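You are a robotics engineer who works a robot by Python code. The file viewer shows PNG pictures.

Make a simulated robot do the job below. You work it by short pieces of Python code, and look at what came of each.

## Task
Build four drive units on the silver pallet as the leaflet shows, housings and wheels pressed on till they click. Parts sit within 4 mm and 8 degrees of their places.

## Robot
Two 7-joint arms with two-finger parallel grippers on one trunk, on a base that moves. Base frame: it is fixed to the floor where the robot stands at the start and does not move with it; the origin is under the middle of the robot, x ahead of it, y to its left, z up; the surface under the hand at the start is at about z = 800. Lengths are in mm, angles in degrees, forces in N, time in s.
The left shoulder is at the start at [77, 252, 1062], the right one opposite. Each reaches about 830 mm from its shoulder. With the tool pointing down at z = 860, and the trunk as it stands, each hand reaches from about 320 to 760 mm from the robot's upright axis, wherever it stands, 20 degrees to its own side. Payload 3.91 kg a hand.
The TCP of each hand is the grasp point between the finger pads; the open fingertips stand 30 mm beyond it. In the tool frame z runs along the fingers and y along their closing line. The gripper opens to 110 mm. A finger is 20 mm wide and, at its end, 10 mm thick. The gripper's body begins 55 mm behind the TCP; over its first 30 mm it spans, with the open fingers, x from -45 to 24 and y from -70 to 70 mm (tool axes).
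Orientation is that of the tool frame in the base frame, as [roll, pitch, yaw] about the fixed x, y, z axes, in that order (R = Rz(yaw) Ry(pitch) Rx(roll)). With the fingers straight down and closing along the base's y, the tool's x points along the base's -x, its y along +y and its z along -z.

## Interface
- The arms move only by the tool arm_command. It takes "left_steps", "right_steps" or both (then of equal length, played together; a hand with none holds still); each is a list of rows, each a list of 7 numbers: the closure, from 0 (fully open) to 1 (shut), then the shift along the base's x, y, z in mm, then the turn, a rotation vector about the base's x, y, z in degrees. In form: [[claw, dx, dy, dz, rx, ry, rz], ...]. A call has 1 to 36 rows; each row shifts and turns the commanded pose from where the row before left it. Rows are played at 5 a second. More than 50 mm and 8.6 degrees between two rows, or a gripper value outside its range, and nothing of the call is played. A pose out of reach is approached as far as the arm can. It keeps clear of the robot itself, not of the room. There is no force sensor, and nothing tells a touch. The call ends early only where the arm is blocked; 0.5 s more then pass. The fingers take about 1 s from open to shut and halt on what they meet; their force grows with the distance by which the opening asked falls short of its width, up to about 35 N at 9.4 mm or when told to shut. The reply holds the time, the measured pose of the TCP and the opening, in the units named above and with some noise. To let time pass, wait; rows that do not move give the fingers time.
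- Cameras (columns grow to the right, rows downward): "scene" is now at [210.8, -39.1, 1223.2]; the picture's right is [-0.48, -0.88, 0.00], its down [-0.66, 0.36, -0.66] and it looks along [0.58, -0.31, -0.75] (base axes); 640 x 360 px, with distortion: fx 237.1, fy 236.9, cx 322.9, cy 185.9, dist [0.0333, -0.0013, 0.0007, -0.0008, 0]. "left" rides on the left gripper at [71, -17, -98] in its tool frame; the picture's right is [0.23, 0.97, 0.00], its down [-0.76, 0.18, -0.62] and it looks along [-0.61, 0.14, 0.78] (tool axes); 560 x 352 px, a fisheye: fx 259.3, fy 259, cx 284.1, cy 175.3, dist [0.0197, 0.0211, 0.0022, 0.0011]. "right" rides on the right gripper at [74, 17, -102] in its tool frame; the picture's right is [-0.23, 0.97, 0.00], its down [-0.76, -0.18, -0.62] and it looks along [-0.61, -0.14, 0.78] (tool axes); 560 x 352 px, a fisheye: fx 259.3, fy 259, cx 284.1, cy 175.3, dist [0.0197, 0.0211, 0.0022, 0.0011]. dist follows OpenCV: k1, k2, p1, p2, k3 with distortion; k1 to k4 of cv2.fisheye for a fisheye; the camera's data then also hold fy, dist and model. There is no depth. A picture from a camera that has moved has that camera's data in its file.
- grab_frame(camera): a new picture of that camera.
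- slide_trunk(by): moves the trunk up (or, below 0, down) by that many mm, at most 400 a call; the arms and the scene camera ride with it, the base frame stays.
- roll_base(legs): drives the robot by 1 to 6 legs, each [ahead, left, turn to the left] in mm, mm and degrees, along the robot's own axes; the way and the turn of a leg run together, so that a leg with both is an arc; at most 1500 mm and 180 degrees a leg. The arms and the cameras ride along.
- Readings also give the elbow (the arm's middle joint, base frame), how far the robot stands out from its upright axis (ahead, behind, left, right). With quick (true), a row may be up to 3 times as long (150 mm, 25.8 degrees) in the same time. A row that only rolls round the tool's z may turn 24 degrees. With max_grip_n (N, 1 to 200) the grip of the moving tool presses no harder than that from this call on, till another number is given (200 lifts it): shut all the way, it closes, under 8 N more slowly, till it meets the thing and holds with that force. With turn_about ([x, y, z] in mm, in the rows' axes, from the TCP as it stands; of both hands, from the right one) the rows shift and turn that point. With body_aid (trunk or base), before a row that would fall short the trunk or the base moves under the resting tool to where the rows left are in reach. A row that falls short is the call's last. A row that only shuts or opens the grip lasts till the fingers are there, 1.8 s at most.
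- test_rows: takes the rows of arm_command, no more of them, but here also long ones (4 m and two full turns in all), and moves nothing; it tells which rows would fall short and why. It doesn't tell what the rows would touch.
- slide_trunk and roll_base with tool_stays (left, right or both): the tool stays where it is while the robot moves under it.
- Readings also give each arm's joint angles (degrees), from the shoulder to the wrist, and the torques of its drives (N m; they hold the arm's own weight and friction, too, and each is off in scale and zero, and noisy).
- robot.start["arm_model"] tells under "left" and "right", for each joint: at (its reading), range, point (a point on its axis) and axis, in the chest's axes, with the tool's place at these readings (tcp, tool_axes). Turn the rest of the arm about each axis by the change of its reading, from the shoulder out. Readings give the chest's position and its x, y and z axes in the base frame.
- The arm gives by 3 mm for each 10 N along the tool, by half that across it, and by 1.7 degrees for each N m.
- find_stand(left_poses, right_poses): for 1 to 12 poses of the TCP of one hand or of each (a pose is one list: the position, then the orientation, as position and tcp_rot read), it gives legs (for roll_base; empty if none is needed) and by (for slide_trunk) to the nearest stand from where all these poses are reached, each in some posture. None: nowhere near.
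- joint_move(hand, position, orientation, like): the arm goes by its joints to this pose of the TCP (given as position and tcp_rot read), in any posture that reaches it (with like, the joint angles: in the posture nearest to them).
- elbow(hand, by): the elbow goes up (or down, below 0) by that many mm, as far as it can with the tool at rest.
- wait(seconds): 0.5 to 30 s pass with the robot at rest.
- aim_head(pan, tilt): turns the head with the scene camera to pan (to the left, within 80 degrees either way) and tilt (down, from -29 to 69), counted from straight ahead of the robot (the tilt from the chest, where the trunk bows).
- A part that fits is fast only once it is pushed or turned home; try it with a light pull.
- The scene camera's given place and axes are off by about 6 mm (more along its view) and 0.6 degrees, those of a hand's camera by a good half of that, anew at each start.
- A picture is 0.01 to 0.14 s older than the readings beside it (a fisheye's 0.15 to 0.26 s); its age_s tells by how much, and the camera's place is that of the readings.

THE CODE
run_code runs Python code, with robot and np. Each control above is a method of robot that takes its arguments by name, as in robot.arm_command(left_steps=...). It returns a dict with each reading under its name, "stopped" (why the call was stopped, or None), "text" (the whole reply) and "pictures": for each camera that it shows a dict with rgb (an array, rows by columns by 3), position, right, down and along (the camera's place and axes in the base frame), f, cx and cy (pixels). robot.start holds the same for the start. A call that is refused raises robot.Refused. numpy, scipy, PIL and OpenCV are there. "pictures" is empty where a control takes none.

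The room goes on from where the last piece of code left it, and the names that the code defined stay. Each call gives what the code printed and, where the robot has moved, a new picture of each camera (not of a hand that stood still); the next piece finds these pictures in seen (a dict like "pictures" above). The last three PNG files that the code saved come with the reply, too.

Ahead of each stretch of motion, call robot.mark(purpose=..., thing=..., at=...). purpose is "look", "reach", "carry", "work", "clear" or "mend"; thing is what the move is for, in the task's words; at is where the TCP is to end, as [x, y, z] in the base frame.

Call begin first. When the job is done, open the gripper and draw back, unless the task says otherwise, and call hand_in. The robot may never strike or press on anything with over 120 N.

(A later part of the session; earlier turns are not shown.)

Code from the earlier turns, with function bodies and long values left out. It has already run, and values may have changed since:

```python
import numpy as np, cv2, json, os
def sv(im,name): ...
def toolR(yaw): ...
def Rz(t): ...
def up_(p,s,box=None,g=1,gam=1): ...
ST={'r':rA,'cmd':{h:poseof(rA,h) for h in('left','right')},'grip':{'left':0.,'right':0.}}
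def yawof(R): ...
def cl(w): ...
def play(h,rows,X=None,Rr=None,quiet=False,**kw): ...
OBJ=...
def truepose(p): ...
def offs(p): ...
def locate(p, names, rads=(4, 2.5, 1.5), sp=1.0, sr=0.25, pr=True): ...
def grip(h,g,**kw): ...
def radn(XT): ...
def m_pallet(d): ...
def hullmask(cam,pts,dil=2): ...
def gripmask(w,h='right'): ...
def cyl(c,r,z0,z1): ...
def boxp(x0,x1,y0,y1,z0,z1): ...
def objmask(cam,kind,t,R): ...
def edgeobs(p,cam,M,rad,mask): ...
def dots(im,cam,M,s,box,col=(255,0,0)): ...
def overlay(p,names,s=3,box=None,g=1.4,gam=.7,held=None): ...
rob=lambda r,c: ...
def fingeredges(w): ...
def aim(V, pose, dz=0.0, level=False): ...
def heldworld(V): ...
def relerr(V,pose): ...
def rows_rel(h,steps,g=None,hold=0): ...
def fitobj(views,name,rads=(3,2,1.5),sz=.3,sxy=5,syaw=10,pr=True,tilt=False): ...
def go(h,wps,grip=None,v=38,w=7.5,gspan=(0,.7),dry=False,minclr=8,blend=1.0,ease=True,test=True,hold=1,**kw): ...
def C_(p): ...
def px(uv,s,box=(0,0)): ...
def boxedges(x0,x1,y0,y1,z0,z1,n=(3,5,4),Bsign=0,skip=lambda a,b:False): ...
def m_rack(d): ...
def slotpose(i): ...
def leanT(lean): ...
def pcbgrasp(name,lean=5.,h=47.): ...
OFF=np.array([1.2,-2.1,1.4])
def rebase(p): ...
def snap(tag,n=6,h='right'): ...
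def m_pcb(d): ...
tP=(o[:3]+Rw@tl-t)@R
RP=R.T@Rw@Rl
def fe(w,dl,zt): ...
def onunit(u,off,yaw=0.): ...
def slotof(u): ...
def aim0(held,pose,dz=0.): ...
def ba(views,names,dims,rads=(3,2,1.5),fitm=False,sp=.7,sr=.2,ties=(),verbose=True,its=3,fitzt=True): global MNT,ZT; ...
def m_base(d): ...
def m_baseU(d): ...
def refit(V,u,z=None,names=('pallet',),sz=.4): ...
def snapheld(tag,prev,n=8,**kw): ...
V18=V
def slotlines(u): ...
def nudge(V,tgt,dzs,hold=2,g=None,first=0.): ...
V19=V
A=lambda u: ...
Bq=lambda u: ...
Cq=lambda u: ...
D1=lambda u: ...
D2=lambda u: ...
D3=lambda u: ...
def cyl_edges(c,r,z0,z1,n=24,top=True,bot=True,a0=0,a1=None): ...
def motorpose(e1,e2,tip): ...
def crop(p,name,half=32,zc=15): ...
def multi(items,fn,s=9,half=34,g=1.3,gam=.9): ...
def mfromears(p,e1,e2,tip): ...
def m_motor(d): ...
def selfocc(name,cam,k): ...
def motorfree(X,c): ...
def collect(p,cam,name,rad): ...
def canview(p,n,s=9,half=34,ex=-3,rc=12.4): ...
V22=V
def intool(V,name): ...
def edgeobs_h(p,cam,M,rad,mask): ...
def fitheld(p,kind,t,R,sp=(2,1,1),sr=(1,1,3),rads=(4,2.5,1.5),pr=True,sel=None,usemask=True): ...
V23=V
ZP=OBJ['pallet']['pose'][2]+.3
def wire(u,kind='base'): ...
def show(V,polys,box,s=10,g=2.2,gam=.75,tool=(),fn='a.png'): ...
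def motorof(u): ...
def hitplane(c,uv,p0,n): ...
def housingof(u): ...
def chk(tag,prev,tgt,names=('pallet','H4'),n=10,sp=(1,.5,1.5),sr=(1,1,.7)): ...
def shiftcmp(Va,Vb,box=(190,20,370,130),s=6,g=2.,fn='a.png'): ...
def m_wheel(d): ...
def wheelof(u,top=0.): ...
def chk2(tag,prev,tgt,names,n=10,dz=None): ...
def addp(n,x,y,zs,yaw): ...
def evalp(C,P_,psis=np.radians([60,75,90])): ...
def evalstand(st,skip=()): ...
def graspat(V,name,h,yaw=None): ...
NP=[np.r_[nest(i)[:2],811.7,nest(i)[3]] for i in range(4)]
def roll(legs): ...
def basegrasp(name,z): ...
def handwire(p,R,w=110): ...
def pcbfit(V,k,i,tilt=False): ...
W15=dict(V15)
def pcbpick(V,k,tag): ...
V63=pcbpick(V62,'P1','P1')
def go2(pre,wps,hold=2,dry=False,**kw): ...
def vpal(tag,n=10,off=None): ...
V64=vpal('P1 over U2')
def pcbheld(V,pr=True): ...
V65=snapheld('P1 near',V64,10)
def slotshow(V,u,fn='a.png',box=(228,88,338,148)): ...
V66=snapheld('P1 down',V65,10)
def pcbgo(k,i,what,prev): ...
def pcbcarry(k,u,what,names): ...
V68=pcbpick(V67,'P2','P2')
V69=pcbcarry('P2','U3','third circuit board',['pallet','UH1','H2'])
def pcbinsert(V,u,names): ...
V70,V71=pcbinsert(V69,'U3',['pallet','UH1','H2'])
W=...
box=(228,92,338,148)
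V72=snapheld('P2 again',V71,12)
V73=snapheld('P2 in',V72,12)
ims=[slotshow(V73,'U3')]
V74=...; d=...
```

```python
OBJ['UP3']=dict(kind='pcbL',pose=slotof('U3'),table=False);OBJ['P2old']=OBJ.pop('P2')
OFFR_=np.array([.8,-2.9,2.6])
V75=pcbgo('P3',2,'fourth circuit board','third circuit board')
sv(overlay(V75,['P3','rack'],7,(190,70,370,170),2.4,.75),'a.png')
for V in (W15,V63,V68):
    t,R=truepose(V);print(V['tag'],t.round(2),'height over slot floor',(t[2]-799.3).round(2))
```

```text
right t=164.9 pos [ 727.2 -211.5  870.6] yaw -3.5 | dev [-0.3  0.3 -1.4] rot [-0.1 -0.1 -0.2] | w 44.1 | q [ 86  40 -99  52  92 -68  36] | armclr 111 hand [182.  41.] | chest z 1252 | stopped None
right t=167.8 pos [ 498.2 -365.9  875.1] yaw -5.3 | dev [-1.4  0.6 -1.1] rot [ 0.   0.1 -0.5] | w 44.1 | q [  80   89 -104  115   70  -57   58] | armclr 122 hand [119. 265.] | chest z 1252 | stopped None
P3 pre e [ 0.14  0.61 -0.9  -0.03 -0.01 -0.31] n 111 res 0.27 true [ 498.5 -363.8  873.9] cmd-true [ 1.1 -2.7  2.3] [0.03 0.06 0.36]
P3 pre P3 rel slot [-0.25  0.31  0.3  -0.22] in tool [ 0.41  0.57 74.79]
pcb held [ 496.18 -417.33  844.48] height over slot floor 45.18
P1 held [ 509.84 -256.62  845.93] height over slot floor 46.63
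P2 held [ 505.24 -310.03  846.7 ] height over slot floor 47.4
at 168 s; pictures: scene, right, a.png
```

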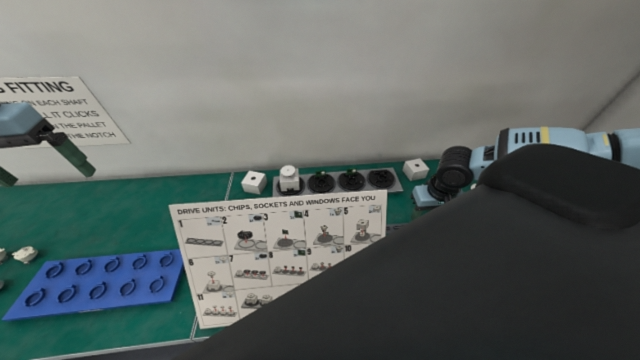

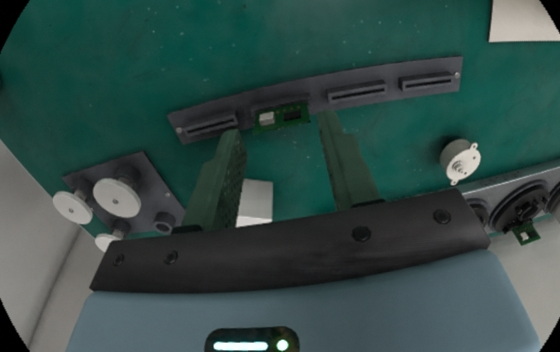

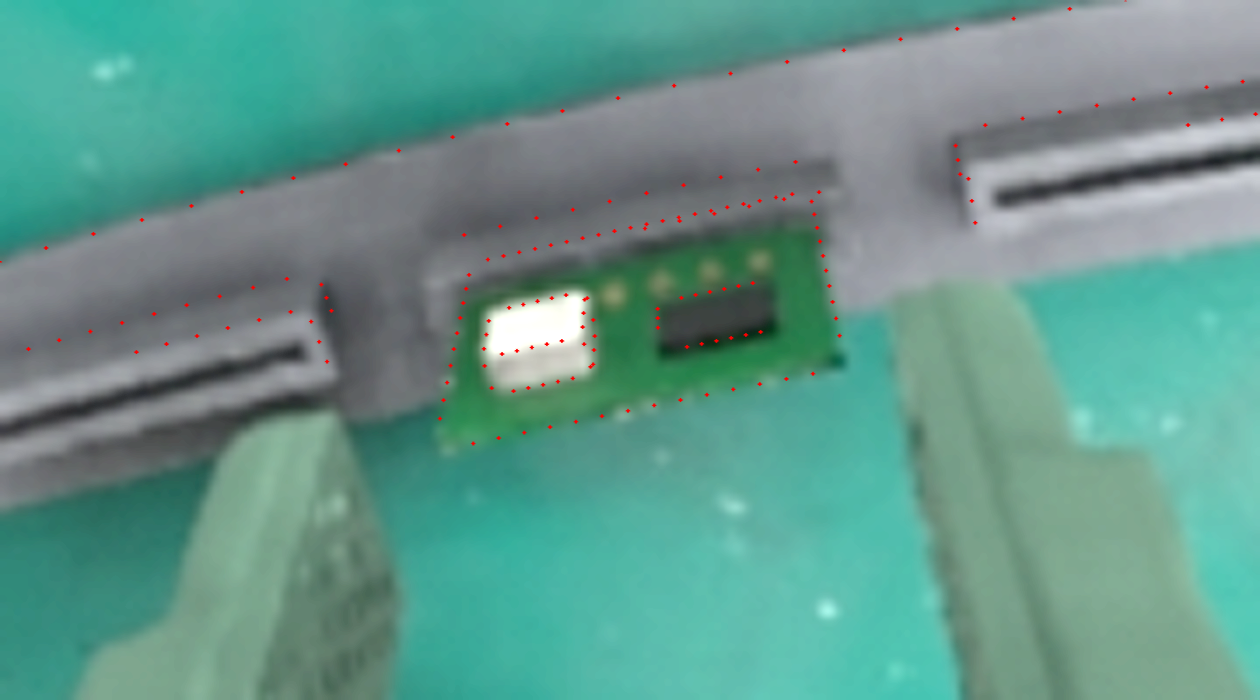

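```python
V76=pcbpick(V75,'P3','P3');hz=truepose(V76)[0][2]-799.3;print(ST['r']['right_grip_width'],hz)
assert 33<ST['r']['right_grip_width']<37
OFFP=np.array([1.2,-3.,2.4])
V77=pcbcarry('P3','U4','fourth circuit board',['pallet','H1','H2'])
for z0 in (hz-.2,hz+.8,hz+1.8):
    W=dict(V77);fitheld(W,'pcb',np.array([-.4,0,z0]),RP,sp=(1.5,.5,1.),sr=(1,3,.7),usemask=False,rads=(3.5,2.5,1.5,1.2));relerr(W,slotof('U4'))
fitheld(V77,'pcb',np.array([-.4,0,hz+.8]),RP,sp=(1.5,.5,.3),sr=(1,2,.7),usemask=False,rads=(3.5,2.5,1.5,1.2));relerr(V77,slotof('U4'))
sv(np.vstack([slotshow(V65,'U2'),slotshow(V77,'U4')]),'a.png')
sv(np.vstack([up_(V,8,(225,100,335,160),2.4,.75) for V in (V63,V68,V76)]),'b.png')
```

```text
right t=170.0 pos [ 502.4 -366.6  848.1] yaw -5.3 | dev [ 1.  -0.5 -0.3] rot [ 0.   0.2 -0.5] | w 35.3 | q [  77   86 -105  112   68  -53   59] | armclr 124 hand [125. 261.] | chest z 1252 | stopped None
P3 held e [ 0.64  0.01 -1.28 -0.05  0.   -0.24] n 100 res 0.36 true [ 500.9 -364.   845.7] cmd-true [ 0.6 -2.1  2.7] [0.05 0.05 0.29]
35.3 46.404512920235334
rows 13 clear [118.  38.] every row is in reach
right t=173.3 pos [ 722.  -316.4  883.3] yaw -3.6 | dev [ 0.6  1.1 -1.9] rot [-0.  -0.2 -0.4] | w 34.9 | q [  86   52 -100   56   95  -68   27] | armclr 166 hand [196.  38.] | chest z 1251 | stopped None
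held pcb [ 0.1   0.23 46.81] rot [ 0.16 -0.11  0.37] d [ 0.49  0.23  0.12  0.02 -0.23 -0.18] sd [0.24 0.18 0.47 0.4  0.25 0.35] n 95 res 0.41
P3 over U4 e [ 0.19 -0.12 -0.92 -0.13 -0.53 -0.25] n 205 res 0.26 true [ 720.4 -315.5  882.9] cmd-true [ 1.  -2.   2.3] [0.13 0.58 0.3 ]
U4 [ 700.87 -313.96  811.7    -3.35] moved [-0.4  -0.61  0.01  0.08] tilt [0. 0.] n 57 res 0.25
part - place: d [ 0.41 -0.29 13.15] rot [ 0.09 -0.47  0.02]
held pcb [ 0.35  0.27 46.3 ] rot [ 0.02 -0.19  0.38] d [ 0.75  0.27  0.1   0.16 -0.31 -0.19] sd [0.28 0.18 0.55 0.43 0.26 0.36] n 96 res 0.40
part - place: d [ 0.55 -0.21 13.23] rot [-0.08 -0.78  0.21]
held pcb [ 0.05  0.22 46.92] rot [ 0.19 -0.08  0.37] d [ 0.45  0.22 -0.28 -0.01 -0.2  -0.18] sd [0.29 0.2  0.59 0.46 0.27 0.36] n 95 res 0.41
part - place: d [ 0.86 -0.26 12.62] rot [ 0.1  -0.67  0.21]
held pcb [-0.28  0.19 47.6 ] rot [0.44 0.06 0.44] d [ 0.12  0.19 -0.61 -0.26 -0.06 -0.25] sd [0.31 0.21 0.61 0.48 0.27 0.36] n 95 res 0.38
part - place: d [ 1.19 -0.29 11.95] rot [ 0.35 -0.53  0.28]
held pcb [-0.07  0.24 47.17] rot [ 0.33 -0.03  0.42] d [ 0.33  0.24 -0.03 -0.15 -0.15 -0.23] sd [0.17 0.2  0.28 0.45 0.24 0.36] n 94 res 0.39
part - place: d [ 0.98 -0.24 12.37] rot [ 0.24 -0.62  0.25]
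at 173 s; pictures: scene, right, a.png, b.png
```

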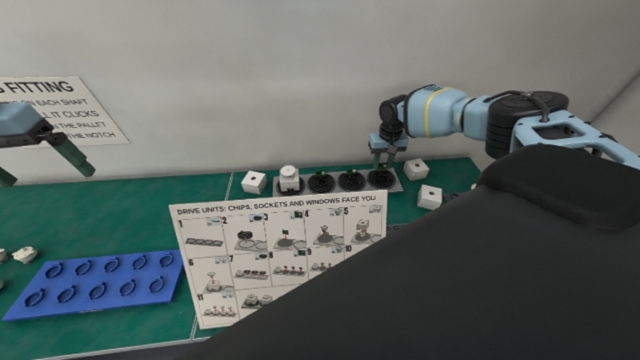

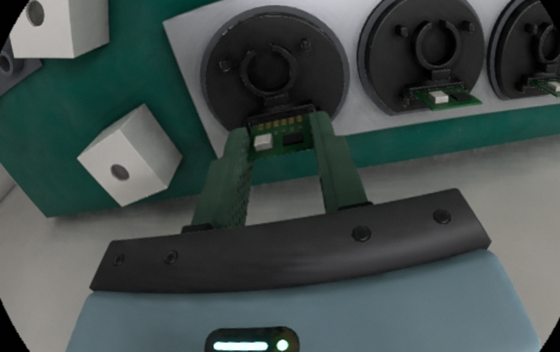

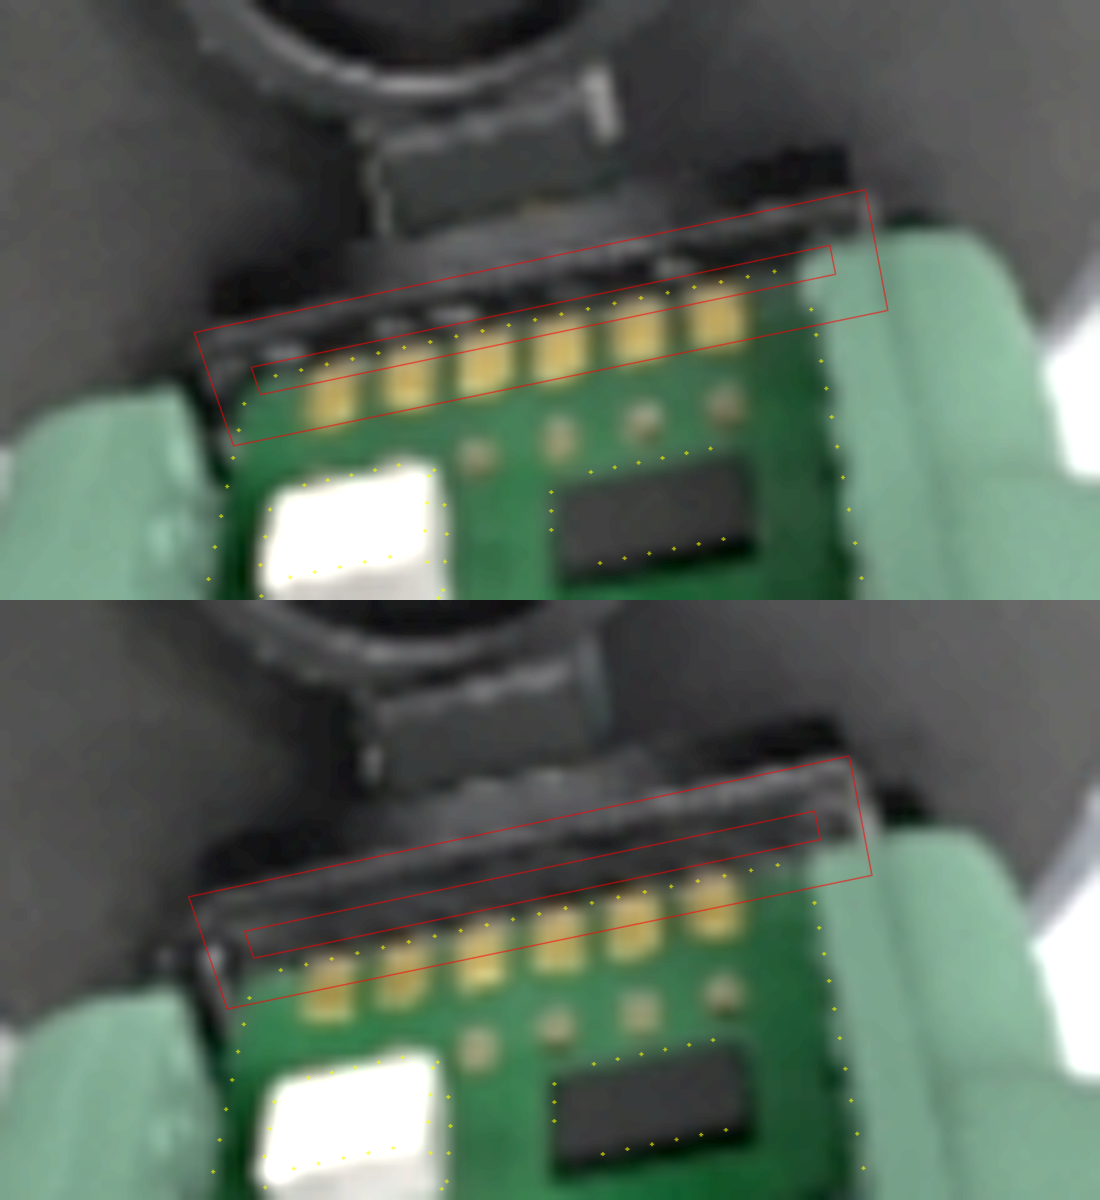

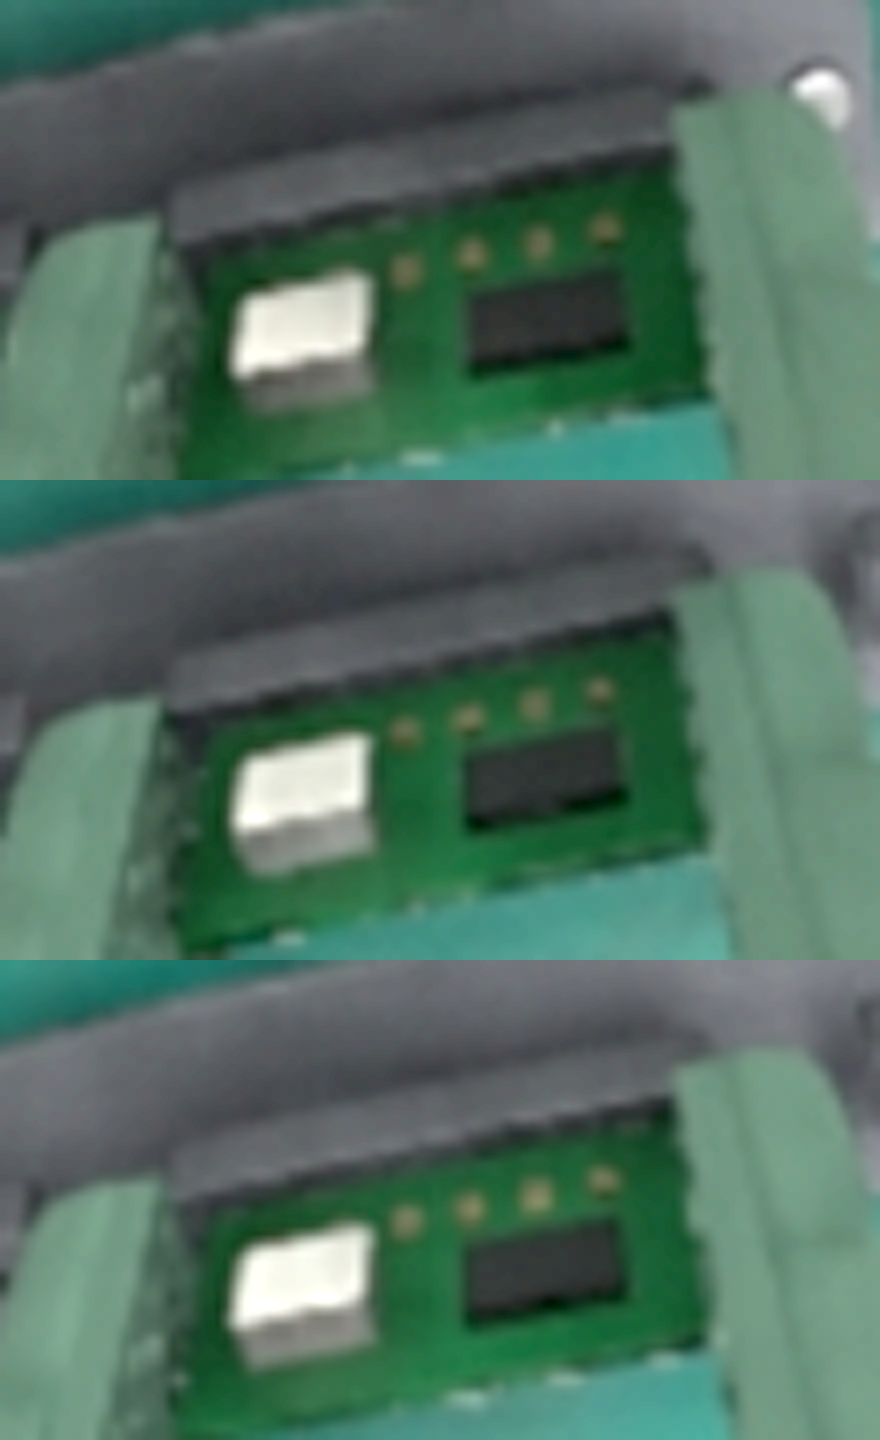

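```python
NM=['pallet','H1','H2']
r=play('right',rows_rel('right',[(-1.0,.25,-1.6),(0,0,-2.4),(0,0,-2.4)],hold=2))
V78=snapheld('P3 in',V77,12);locate(V78,NM,sp=2,sr=.2,rads=(4,3,2,1.5));d,_=relerr(V78,slotof('U4'))
ims=[slotshow(V78,'U4')]
if d[2]<6.7 and abs(d[0])<.9:
    r=play('right',rows_rel('right',[(0,0,-2.4),(0,0,-2.2),(0,0,-(d[2]+.6-4.6))],hold=2))
    V79=snapheld('P3 down',V78,12);locate(V79,NM,sp=2,sr=.2,rads=(4,3,2,1.5));d,_=relerr(V79,slotof('U4'));ims.append(slotshow(V79,'U4'))
sv(np.vstack(ims),'a.png')
```

```text
right t=174.4 pos [ 720.9 -317.1  877. ] yaw -3.6 | dev [ 0.5  0.1 -1.8] rot [-0.  -0.1 -0.4] | w 34.9 | q [  86   52 -100   56   94  -67   27] | armclr 164 hand [197.  39.] | chest z 1251 | stopped None
P3 in e [-0.12 -0.33 -2.04 -0.14 -0.46 -0.21] n 206 res 0.30 true [ 719.1 -315.5  875.4] cmd-true [ 1.3 -1.8  3.4] [0.14 0.51 0.26]
part - place: d [-0.39 -0.29  4.84] rot [ 0.22 -0.54  0.3 ]
right t=175.5 pos [ 720.4 -316.3  872.2] yaw -3.6 | dev [ 0.   0.9 -1.2] rot [-0.  -0.2 -0.4] | w 34.9 | q [ 85  52 -99  55  95 -67  27] | armclr 161 hand [198.  40.] | chest z 1251 | stopped None
P3 down e [ 0.16 -0.19 -1.33 -0.13 -0.48 -0.23] n 200 res 0.27 true [ 719.4 -315.3  870.6] cmd-true [ 1.  -1.9  2.7] [0.13 0.53 0.28]
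part - place: d [-0.1  -0.12  0.11] rot [ 0.23 -0.57  0.28]
at 176 s; pictures: scene, right, a.png
```

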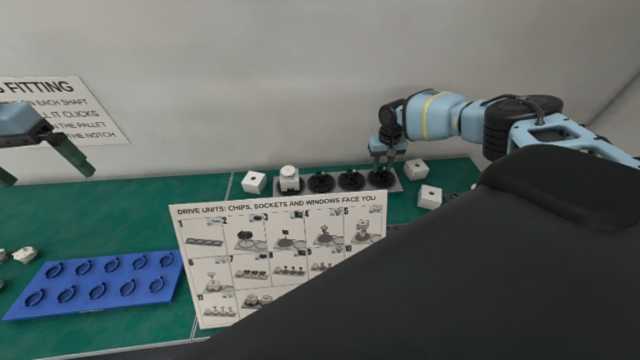

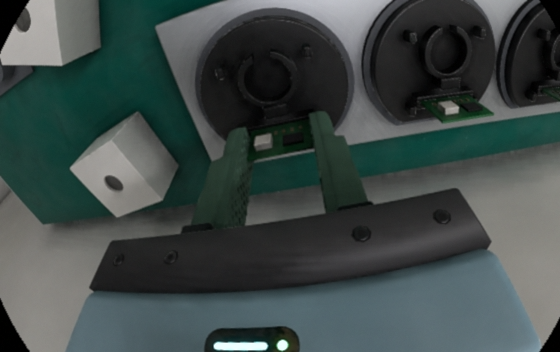

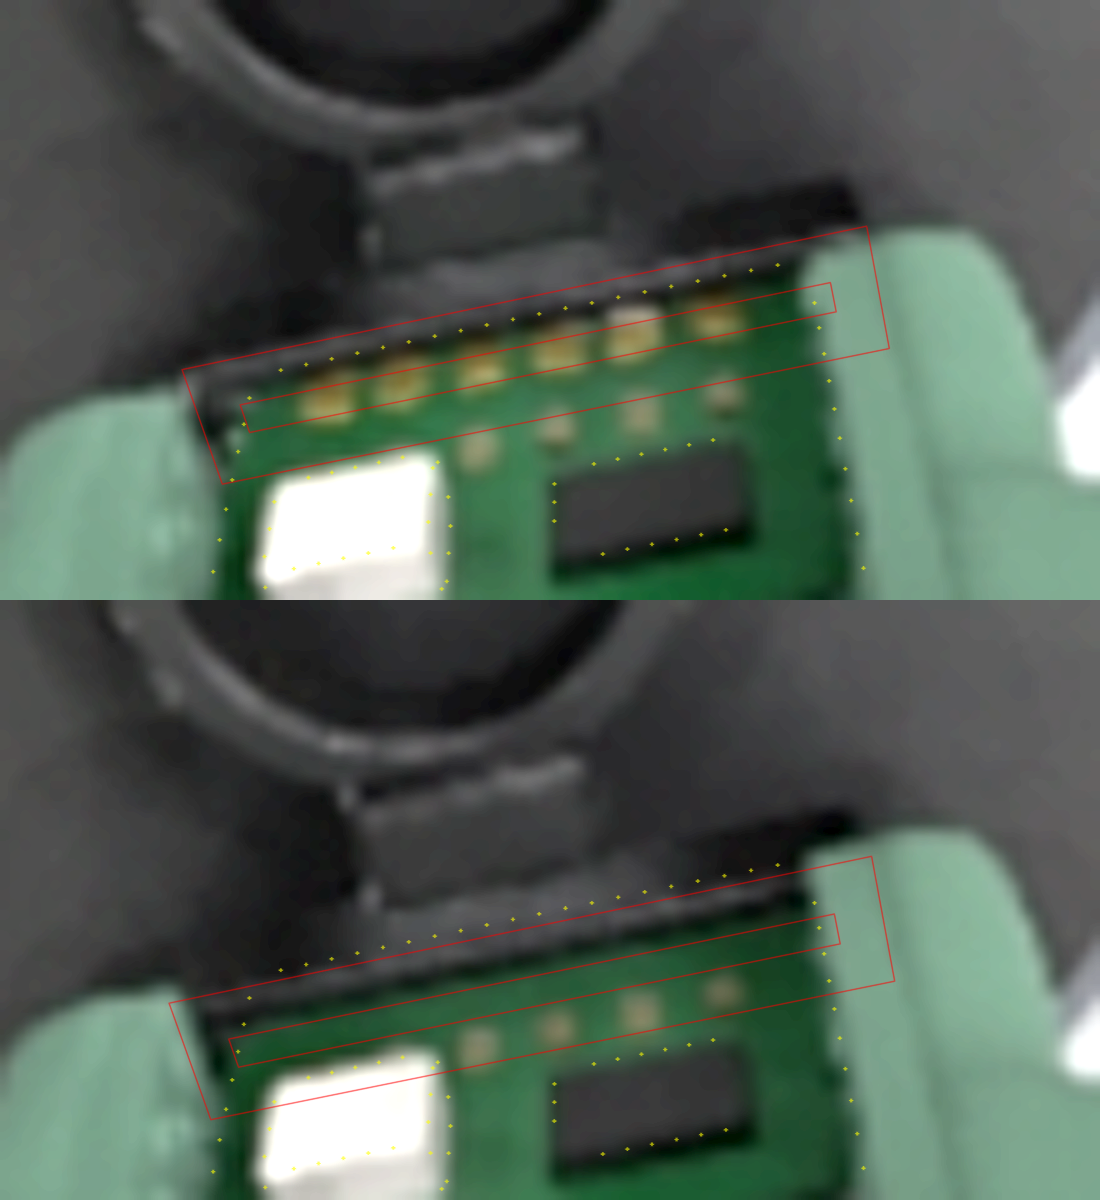

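```python
robot.mark(purpose='clear',thing='fourth circuit board',at=[float(a) for a in ST['cmd']['right'][0]+[0,0,35]])
r=grip('right',cl(46))
OBJ['UP4']=dict(kind='pcbL',pose=slotof('U4'),table=False);OBJ['P3old']=OBJ.pop('P3')
for u,Vs in (('U2',[V64,V65,V66]),('U3',[V72,V73,V74]),('U4',[V77,V78,V79])):
    for V in Vs:
        OBJ[u]['pose'][2]=ZP;fitobj([V],u,sz=.05,rads=(2,1.5,1.2))
    fitobj(Vs[1:],u,sz=.05,rads=(1.5,1.2));print('rel nest',(OBJ[u]['pose']-NP[int(u[1])-1]).round(2))
OFFM=np.array([.5,-2.,2.6])
def motorgo(k,what,wmid):
    p0=ST['cmd']['right'][0];o=OBJ[k]['pose'];pt=np.array([o[0],o[1],847.])+OFFM
    robot.mark(purpose='reach',thing=what,at=[float(a) for a in pt])
    go('right',[(p0+[0,0,42],None)]+wmid+[(pt+[0,0,30],o[3])],grip=cl(60),gspan=(.2,.8),v=40,w=8,hold=2)
    V=snap(k+' hover',10);V['e']=np.r_[OFF-OFFM,0,0,-.2];return V
V80=motorgo('M2','second motor',[((640,-380,915),-18),((400,-580,900),-78)])
fitobj([V80],'M2',sz=.05,rads=(5,3,2,1.5))
sv(overlay(V80,['M2','M3','W3','W1'],2,None,1.2,.8),'b.png')
sv(overlay(V80,['M2'],8,crop(V80,'M2',45,20),1.1,.9),'a.png')
```

```text
right t=176.1 pos [ 720.4 -316.2  872.2] yaw -3.6 | dev [ 0.   1.  -1.2] rot [-0.  -0.2 -0.4] | w 46.1 | q [ 85  52 -99  55  95 -67  27] | armclr 161 hand [198.  40.] | chest z 1251 | stopped None
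U2 [ 715.4  -101.97  811.7    -3.64] moved [ 0.02 -0.16  0.01 -0.1 ] tilt [0. 0.] n 67 res 0.31
U2 [ 715.39 -101.82  811.71   -3.55] moved [-0.02  0.16  0.02  0.1 ] tilt [0. 0.] n 64 res 0.34
U2 [ 715.8  -102.36  811.7    -4.42] moved [ 0.41 -0.54  0.01 -0.87] tilt [0. 0.] n 38 res 0.19
U2 [ 715.49 -102.02  811.72   -3.78] moved [-0.3   0.34  0.02  0.64] tilt [0. 0.] n 100 res 0.51
rel nest [ 0.17 -0.15  0.02 -0.1 ]
U3 [ 707.36 -207.82  811.71   -3.82] moved [ 0.01 -0.03  0.01 -0.05] tilt [0. 0.] n 65 res 0.34
U3 [ 707.35 -208.08  811.7    -4.5 ] moved [-0.01 -0.26  0.01 -0.68] tilt [0. 0.] n 44 res 0.32
U3 [ 707.42 -208.17  811.7    -4.04] moved [ 0.07 -0.08  0.01  0.46] tilt [0. 0.] n 39 res 0.29
U3 [ 707.39 -208.1   811.72   -4.37] moved [-0.04  0.07  0.02 -0.32] tilt [0. 0.] n 85 res 0.41
rel nest [-1.12 -0.14  0.02 -0.69]
U4 [ 700.87 -313.96  811.7    -3.35] moved [-0.   -0.    0.01 -0.  ] tilt [0. 0.] n 57 res 0.25
U4 [ 700.91 -314.29  811.7    -3.88] moved [ 0.04 -0.33  0.   -0.53] tilt [0. 0.] n 45 res 0.32
U4 [ 701.   -314.41  811.69   -3.85] moved [ 0.09 -0.12  0.    0.03] tilt [0. 0.] n 40 res 0.35
U4 [ 700.96 -314.35  811.7    -3.91] moved [-0.05  0.06  0.   -0.06] tilt [0. 0.] n 83 res 0.38
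rel nest [-0.72 -0.31 -0.   -0.23]
right t=179.6 pos [ 366.4 -607.9  879.7] yaw -83.1 | dev [-1.2  1.5  0.1] rot [ 0.2 -0.2 -0.3] | w 59.9 | q [  85  119 -117  101   91  -49   83] | armclr 292 hand [309. 348.] | chest z 1250 | stopped None
M2 [ 366.59 -608.5   796.5   -82.04] moved [-0.55 -1.12 -0.    0.77] tilt [0. 0.] n 84 res 0.23
at 180 s; pictures: scene, right, b.png, a.png
```

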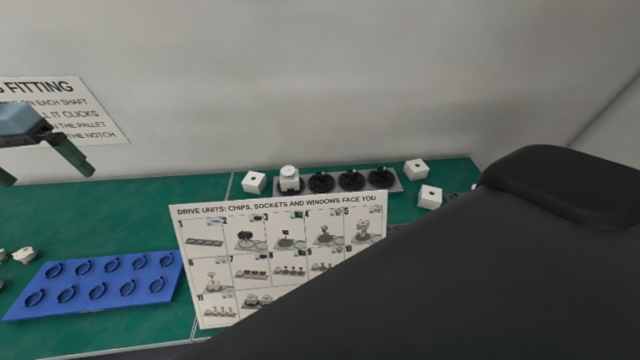

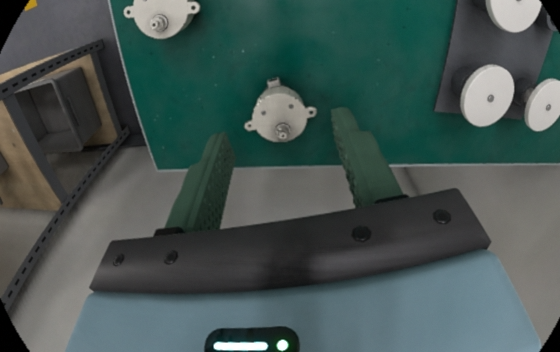

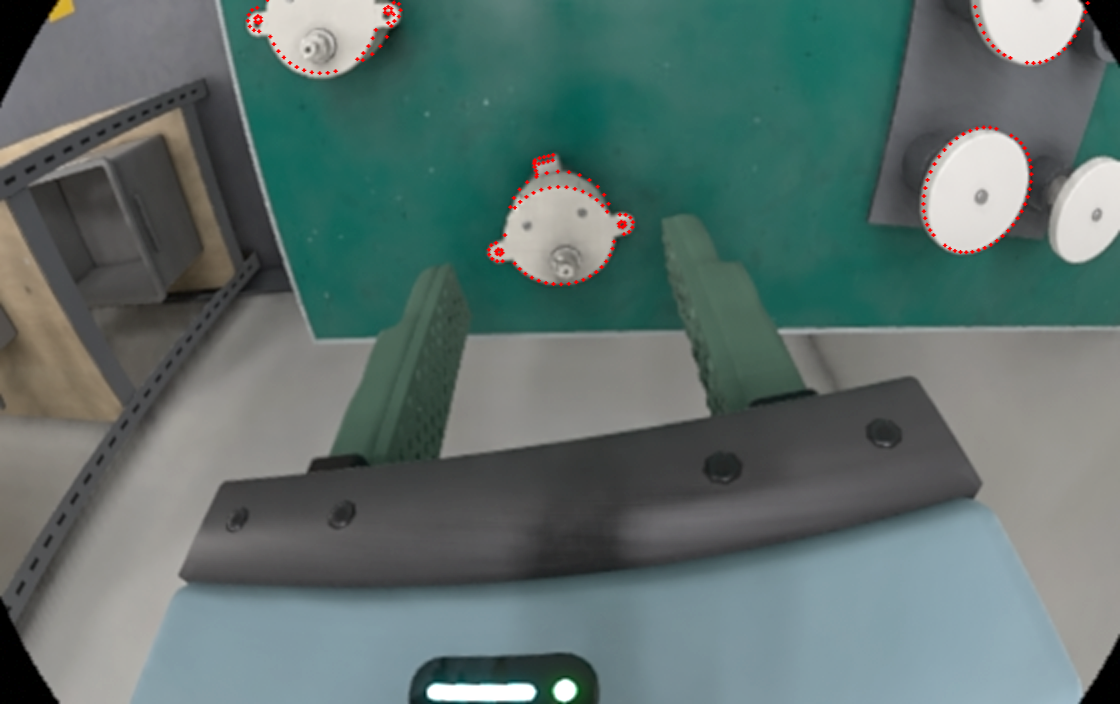

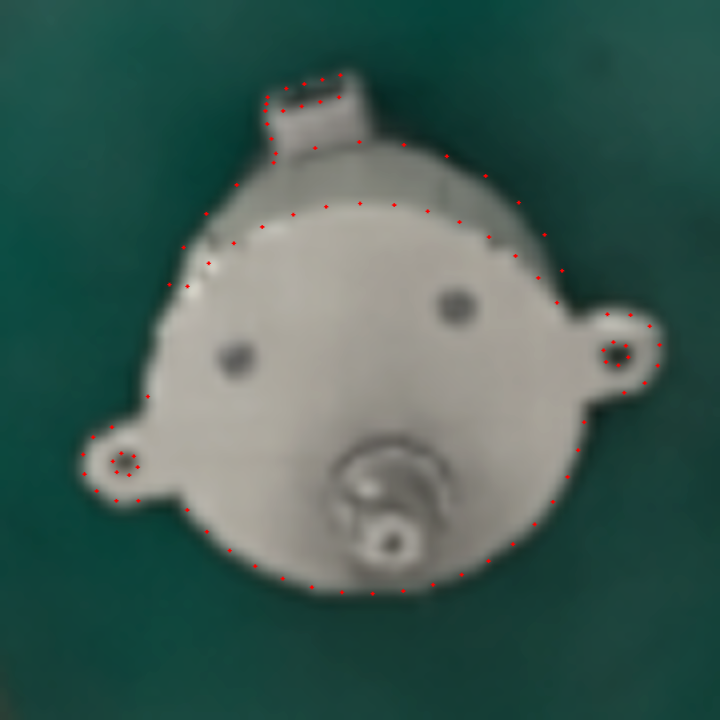

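```python
OBJ['U2']['pose']=np.array([715.4,-101.9,ZP,-3.6]);OBJ['U3']['pose']=np.array([707.35,-207.85,ZP,-3.7]);OBJ['U4']['pose']=np.array([700.87,-314.0,ZP,-3.45])
def motorpick(V,k,names):
    for it in range(2): locate(V,names+[k],sp=1.5,sr=.15,rads=(4,2.5,1.5),pr=it==1);fitobj([V],k,sz=.05,rads=(2,1.5),pr=it==1)
    o=OBJ[k]['pose'];op,oR=offs(V);tg=np.array([o[0],o[1],847.])+op;Rg=toolR(yawof(oR@toolR(o[3])));print(tg-ST['cmd']['right'][0],yawof(Rg))
    go('right',[(tg,Rg)],v=16,hold=0);grip('right',1.0,max_grip_n=20)
    W=snap(k+' held',10);W['e']=V['e'].copy();locate(W,names,sp=1.5,sr=.15)
    t,R=intool(W,k);print('expected',t.round(2));fitheld(W,'motor',t,R,sp=(1.5,1.5,.5),sr=(1,1,3));return W
V81=motorpick(V80,'M2',['W3','W1','M3'])
print(V22['held'][1],V23['held'][1])
sv(np.hstack([overlay(V,[],6,(225,70,340,170),1.3,.9,held=V['held']) for V in (V22,V81)]),'a.png')
```

```text
M2 hover e [ 1.4   1.16 -0.28 -0.31  0.08 -0.32] n 193 res 0.39 true [ 367.8 -606.1  877.9] cmd-true [-0.2 -3.3  1.7] [ 0.31 -0.02  0.37]
M2 [ 367.17 -607.98  796.51  -82.02] moved [ 0.34  0.42  0.01 -0.14] tilt [0. 0.] n 84 res 0.32
[ -0.66623957  -1.86422463 -30.9217424 ] -81.65428338638185
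right t=180.9 pos [ 366.9 -608.3  847.7] yaw -82.3 | dev [-0.1  2.9 -1. ] rot [ 0.2 -0.2 -0.6] | w 59.9 | q [  86  115 -123   97   92  -43   82] | armclr 292 hand [309. 347.] | chest z 1250 | stopped None
right t=182.0 pos [ 367.  -608.4  847.5] yaw -82.3 | dev [ 0.   2.8 -1.2] rot [ 0.2 -0.3 -0.6] | w 46.9 | q [  86  115 -123   97   92  -43   82] | armclr 292 hand [309. 347.] | chest z 1250 | stopped None
M2 held e [ 1.71  1.46 -1.34 -0.03 -0.11 -0.55] n 94 res 0.15 true [ 367.5 -607.7  845.9] cmd-true [-0.5 -3.6  2.7] [0.03 0.16 0.6 ]
expected [-0.21 -0.48 49.43]
held motor [ 0.18 -0.07 49.34] rot [ 0.41 -0.04  0.3 ] d [ 0.38  0.41 -0.09 -0.56 -0.09 -0.06] sd [0.25 0.28 0.31 0.6  0.39 0.67] n 69 res 0.25
[ 1.03237283 -0.17526278 50.77801243] [ 1.21533586 -0.24455332 50.72203057]
at 182 s; pictures: scene, right, a.png
```

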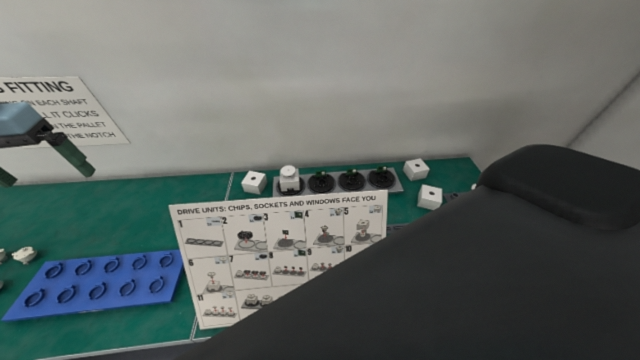

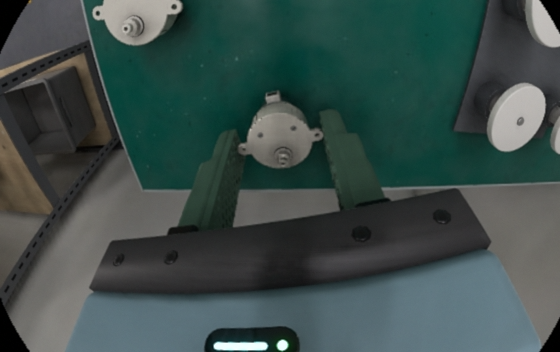

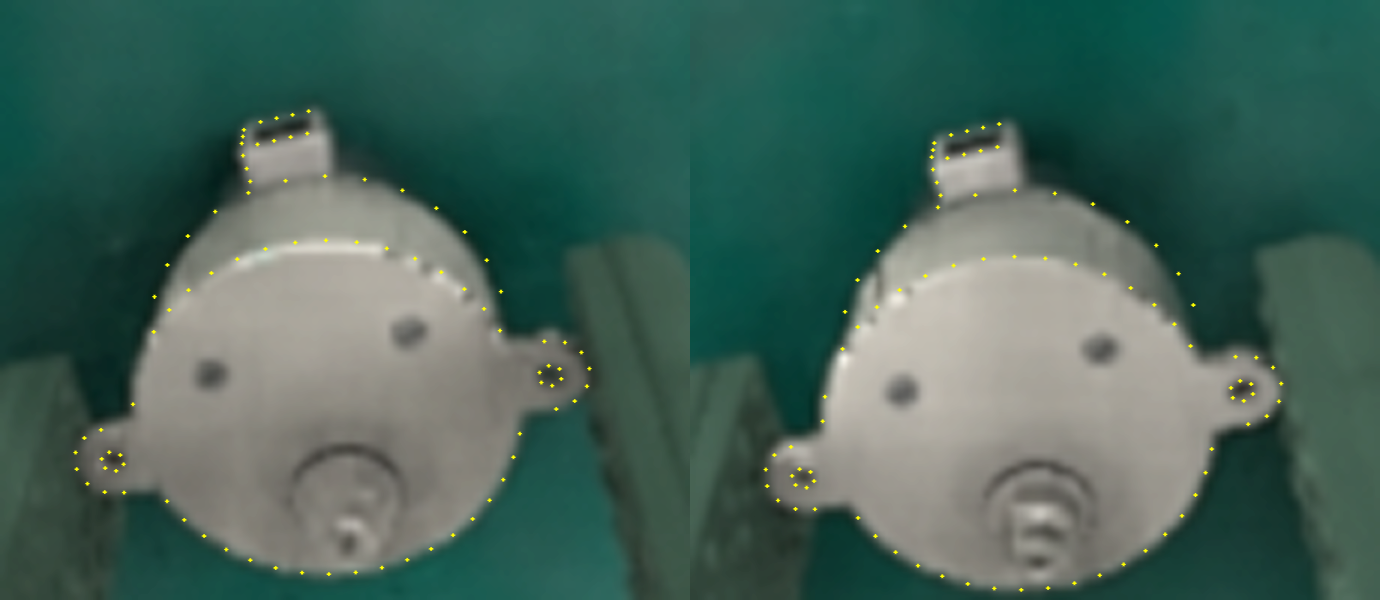

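```python
def motorcarry(Vh,k,u,what,names,mid,off):
    tgt=motorof(u);pt,Rt=aim0(Vh['held'],tgt,14.5);pt=pt-OFF+off;Rt=toolR(yawof(Rt)+.3);p0=ST['cmd']['right'][0]
    robot.mark(purpose='carry',thing=what,at=[float(a) for a in pt-[0,0,14.5]])
    go('right',[(p0+[0,0,45],None)]+mid+[(pt+[-22,-10,22],yawof(Rt)-2),(pt,Rt)],v=38,w=8,hold=2)
    V=vpal(k+' over '+u,off=off);fitheld(V,*Vh['held'],sp=(1.,1.,.3),sr=(1,4,2));locate(V,names,sp=2,sr=.2,rads=(5,3,2,1.5));relerr(V,tgt);return V
OFFP4=np.array([1.,-2.,2.6])
V82=motorcarry(V81,'M2','U4','second motor',['pallet','H1','H2'],[((420,-560,912),-70)],OFFP4)
show(V82,wire('U4'),(190,10,370,170),s=6,g=2.)
```

```text
right t=185.8 pos [ 693.4 -316.8  888.4] yaw -3.8 | dev [-0.8 -1.3 -1.4] rot [-0.2  0.  -0.4] | w 46.9 | q [ 86  58 -98  67  91 -68  33] | armclr 171 hand [171.  66.] | chest z 1251 | stopped None
held motor [ 0.22 -0.08 49.25] rot [ 0.15 -0.03  0.29] d [ 0.04 -0.01 -0.09  0.25  0.01  0.01] sd [0.23 0.27 0.24 0.59 0.42 0.66] n 66 res 0.36
M2 over U4 e [-0.58 -0.59 -0.97 -0.23 -0.29 -0.06] n 264 res 0.28 true [ 692.4 -314.   887.4] cmd-true [ 1.8 -1.5  2.4] [0.23 0.34 0.11]
part - place: d [-0.49 -0.73 14.82] rot [-0.06 -0.38  0.18]
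at 186 s; pictures: scene, right, a.png
```

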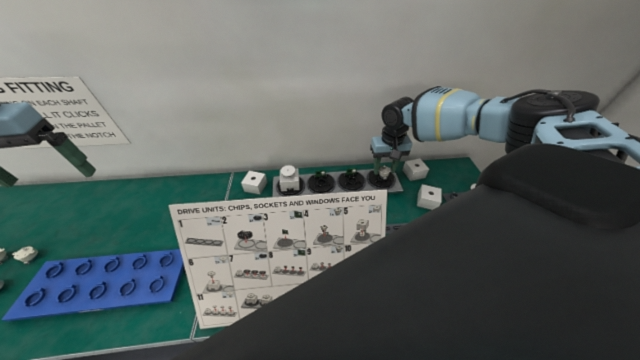

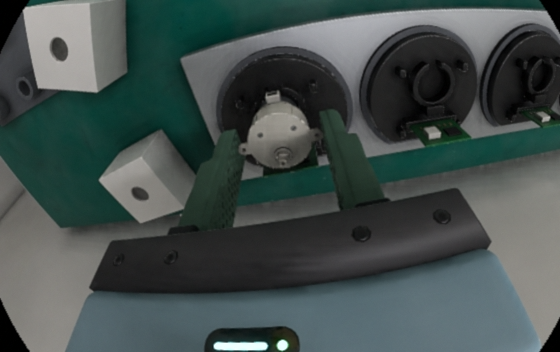

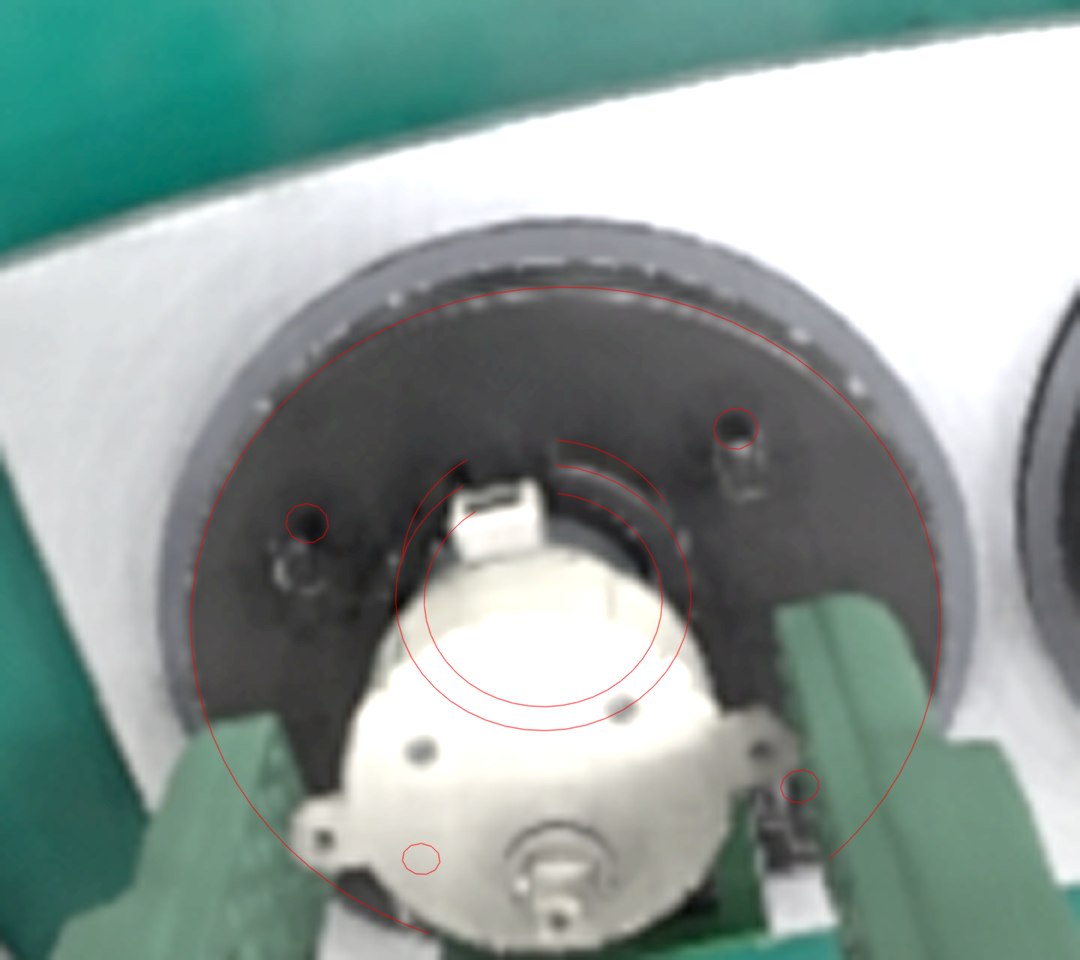

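```python
def motorinsert(V,u,names,gain=1.):
    tgt=motorof(u);d,_=relerr(V,tgt);dw=Rz(np.radians(tgt[3]))@d*gain;z=d[2]-5.5
    play('right',rows_rel('right',[(-dw[0],-dw[1],-.25*z),(0,0,-.42*z),(0,0,-.33*z)],hold=2))
    W=snapheld(u+' motor in',V,10);locate(W,names,sp=2,sr=.2,rads=(4,3,2,1.5));d,_=relerr(W,tgt)
    if d[2]>6.6: print('NOT FREE');return W,None
    dw=Rz(np.radians(tgt[3]))@d*.5;z=d[2]+.9
    play('right',rows_rel('right',[(-dw[0],-dw[1],-.4*z),(0,0,-.35*z),(0,0,-.25*z)],hold=2))
    X=snapheld(u+' motor down',W,10);locate(X,names,sp=2,sr=.2,rads=(4,3,2,1.5));relerr(X,tgt);return W,X
V83,V84=motorinsert(V82,'U4',['pallet','H1','H2'])
show(V84 if V84 is not None else V83,wire('U4'),(190,10,370,170),s=6,g=2.)
```

```text
part - place: d [-0.49 -0.73 14.82] rot [-0.06 -0.38  0.18]
right t=186.9 pos [ 694.2 -314.2  879.4] yaw -3.8 | dev [-0.5  0.6 -1.1] rot [-0.2  0.  -0.4] | w 46.9 | q [ 85  57 -98  66  91 -67  33] | armclr 167 hand [173.  65.] | chest z 1251 | stopped None
U4 motor in e [-0.76  0.26 -1.08 -0.2  -0.3  -0.08] n 249 res 0.30 true [ 692.7 -312.4  878. ] cmd-true [ 2.  -2.4  2.5] [0.2  0.35 0.13]
part - place: d [-0.22  0.86  5.39] rot [-0.03 -0.39  0.15]
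right t=188.0 pos [ 694.1 -315.1  876.3] yaw -3.8 | dev [-0.7  0.1  2.1] rot [-0.2  0.1 -0.4] | w 46.9 | q [ 84  57 -98  65  91 -67  33] | armclr 166 hand [175.  65.] | chest z 1251 | stopped None
U4 motor down e [-0.75  0.34  0.72 -0.14 -0.35 -0.13] n 247 res 0.29 true [ 692.8 -312.8  873.5] cmd-true [ 1.9 -2.4  0.7] [0.14 0.4  0.18]
part - place: d [-0.06  0.57  0.9 ] rot [ 0.04 -0.44  0.11]
at 188 s; pictures: scene, right, a.png
```

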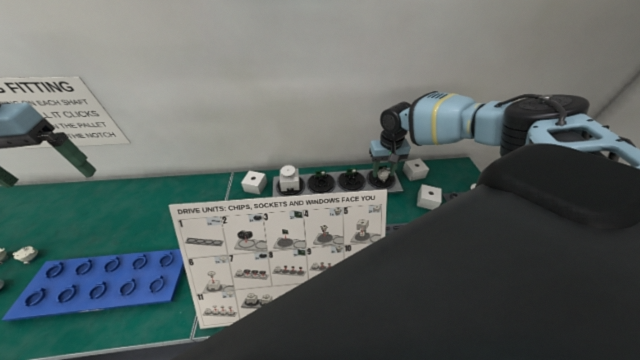

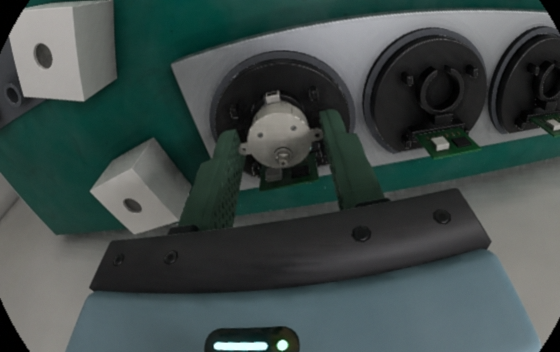

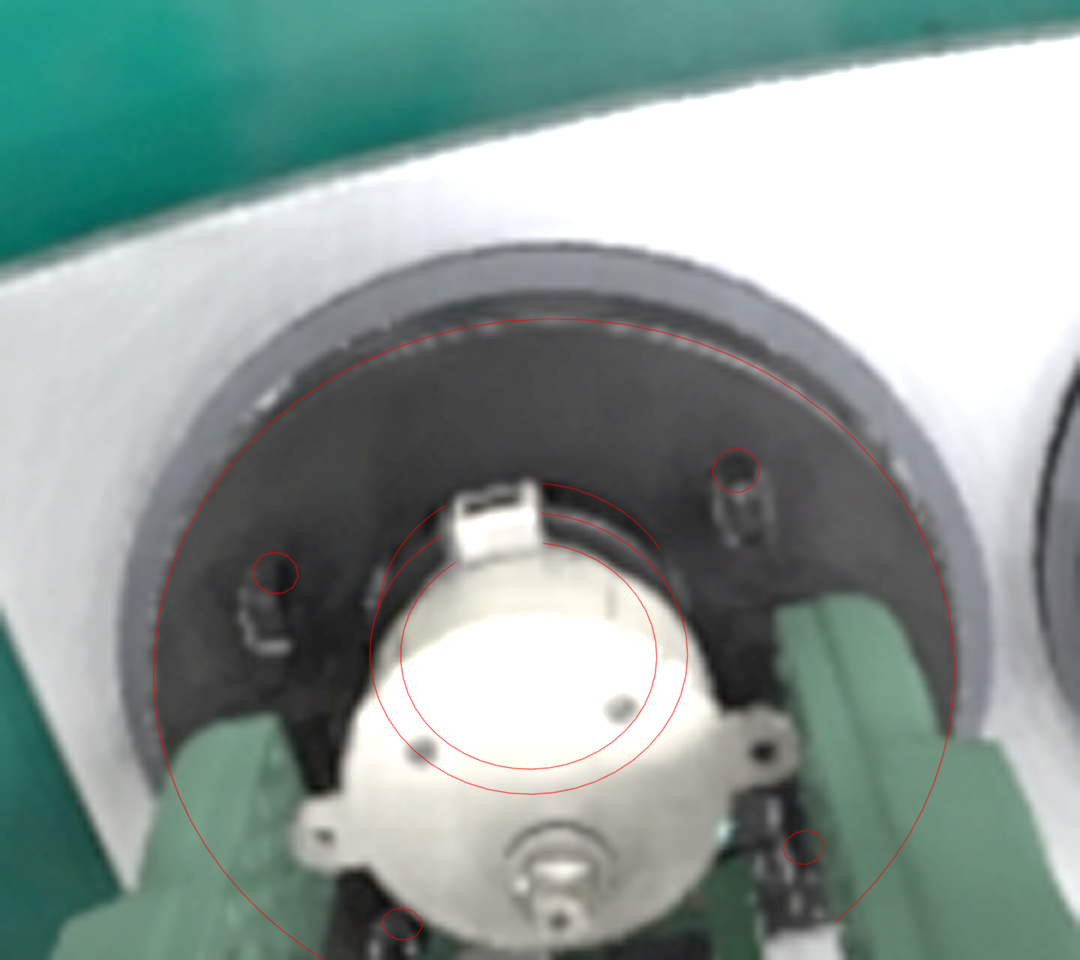

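```python
def motorset(V,u,k,what,names):
    robot.mark(purpose='clear',thing=what,at=[float(a) for a in ST['cmd']['right'][0]+[0,0,42]])
    grip('right',cl(58))
    W=vpal(u+' motor set');W['e']=V['e'].copy();W['e'][2]-=1.5;locate(W,names,sp=2,sr=.2,rads=(4,3,2,1.5))
    m='UM'+u[1];OBJ[m]=dict(kind='motor',pose=motorof(u)+[0,0,.4,0],table=False);fitobj([W],m,sz=1,tilt=True);OBJ[k+'old']=OBJ.pop(k)
    o=OBJ[u]['pose'];print('motor in base frame',((OBJ[m]['pose'][:3]-o[:3])@Rz(np.radians(o[3]))).round(2));return W
V85=motorset(V84,'U4','M2','second motor',['pallet','H1','H2'])
assert abs(OBJ['UM4']['pose'][2]-823.8)<1.3
OFFM=np.array([-.3,-3.2,2.])
V86=motorgo('M3','third motor',[((620,-360,915),-20),((345,-505,895),-95)])
fitobj([V86],'M3',sz=.05,rads=(5,3,2,1.5))
sv(overlay(V85,['UM4'],5,(190,30,380,200),1.3,.8),'b.png')
sv(overlay(V86,['M3','W3','W1','rack'],2,None,1.2,.8),'a.png')
```

```text
right t=189.0 pos [ 694.4 -313.3  872.2] yaw -3.8 | dev [-0.4  1.9 -2. ] rot [-0.2  0.  -0.4] | w 58.0 | q [ 84  56 -98  65  91 -67  33] | armclr 165 hand [176.  65.] | chest z 1251 | stopped None
U4 motor set e [-0.55  0.38 -1.66 -0.14 -0.26 -0.13] n 228 res 0.29 true [ 693.  -312.7  871.1] cmd-true [ 1.7 -2.5  3.1] [0.14 0.31 0.18]
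UM4 [ 693.05 -312.96  824.16   -3.56] moved [ 0.08  0.56  0.41 -0.11] tilt [ 0.36 -0.43] n 82 res 0.26
motor in base frame [-7.87  0.57 12.47]
right t=192.8 pos [ 306.5 -528.9  876.7] yaw -101.8 | dev [-0.8  0.6 -2.3] rot [-0.  -0.  -0.4] | w 59.0 | q [  82  126 -121  122   73  -45  121] | armclr 291 hand [243. 415.] | chest z 1251 | stopped None
M3 [ 307.27 -525.86  796.5  -101.16] moved [-0.36  0.47  0.    0.28] tilt [0. 0.] n 84 res 0.33
at 193 s; pictures: scene, right, b.png, a.png
```

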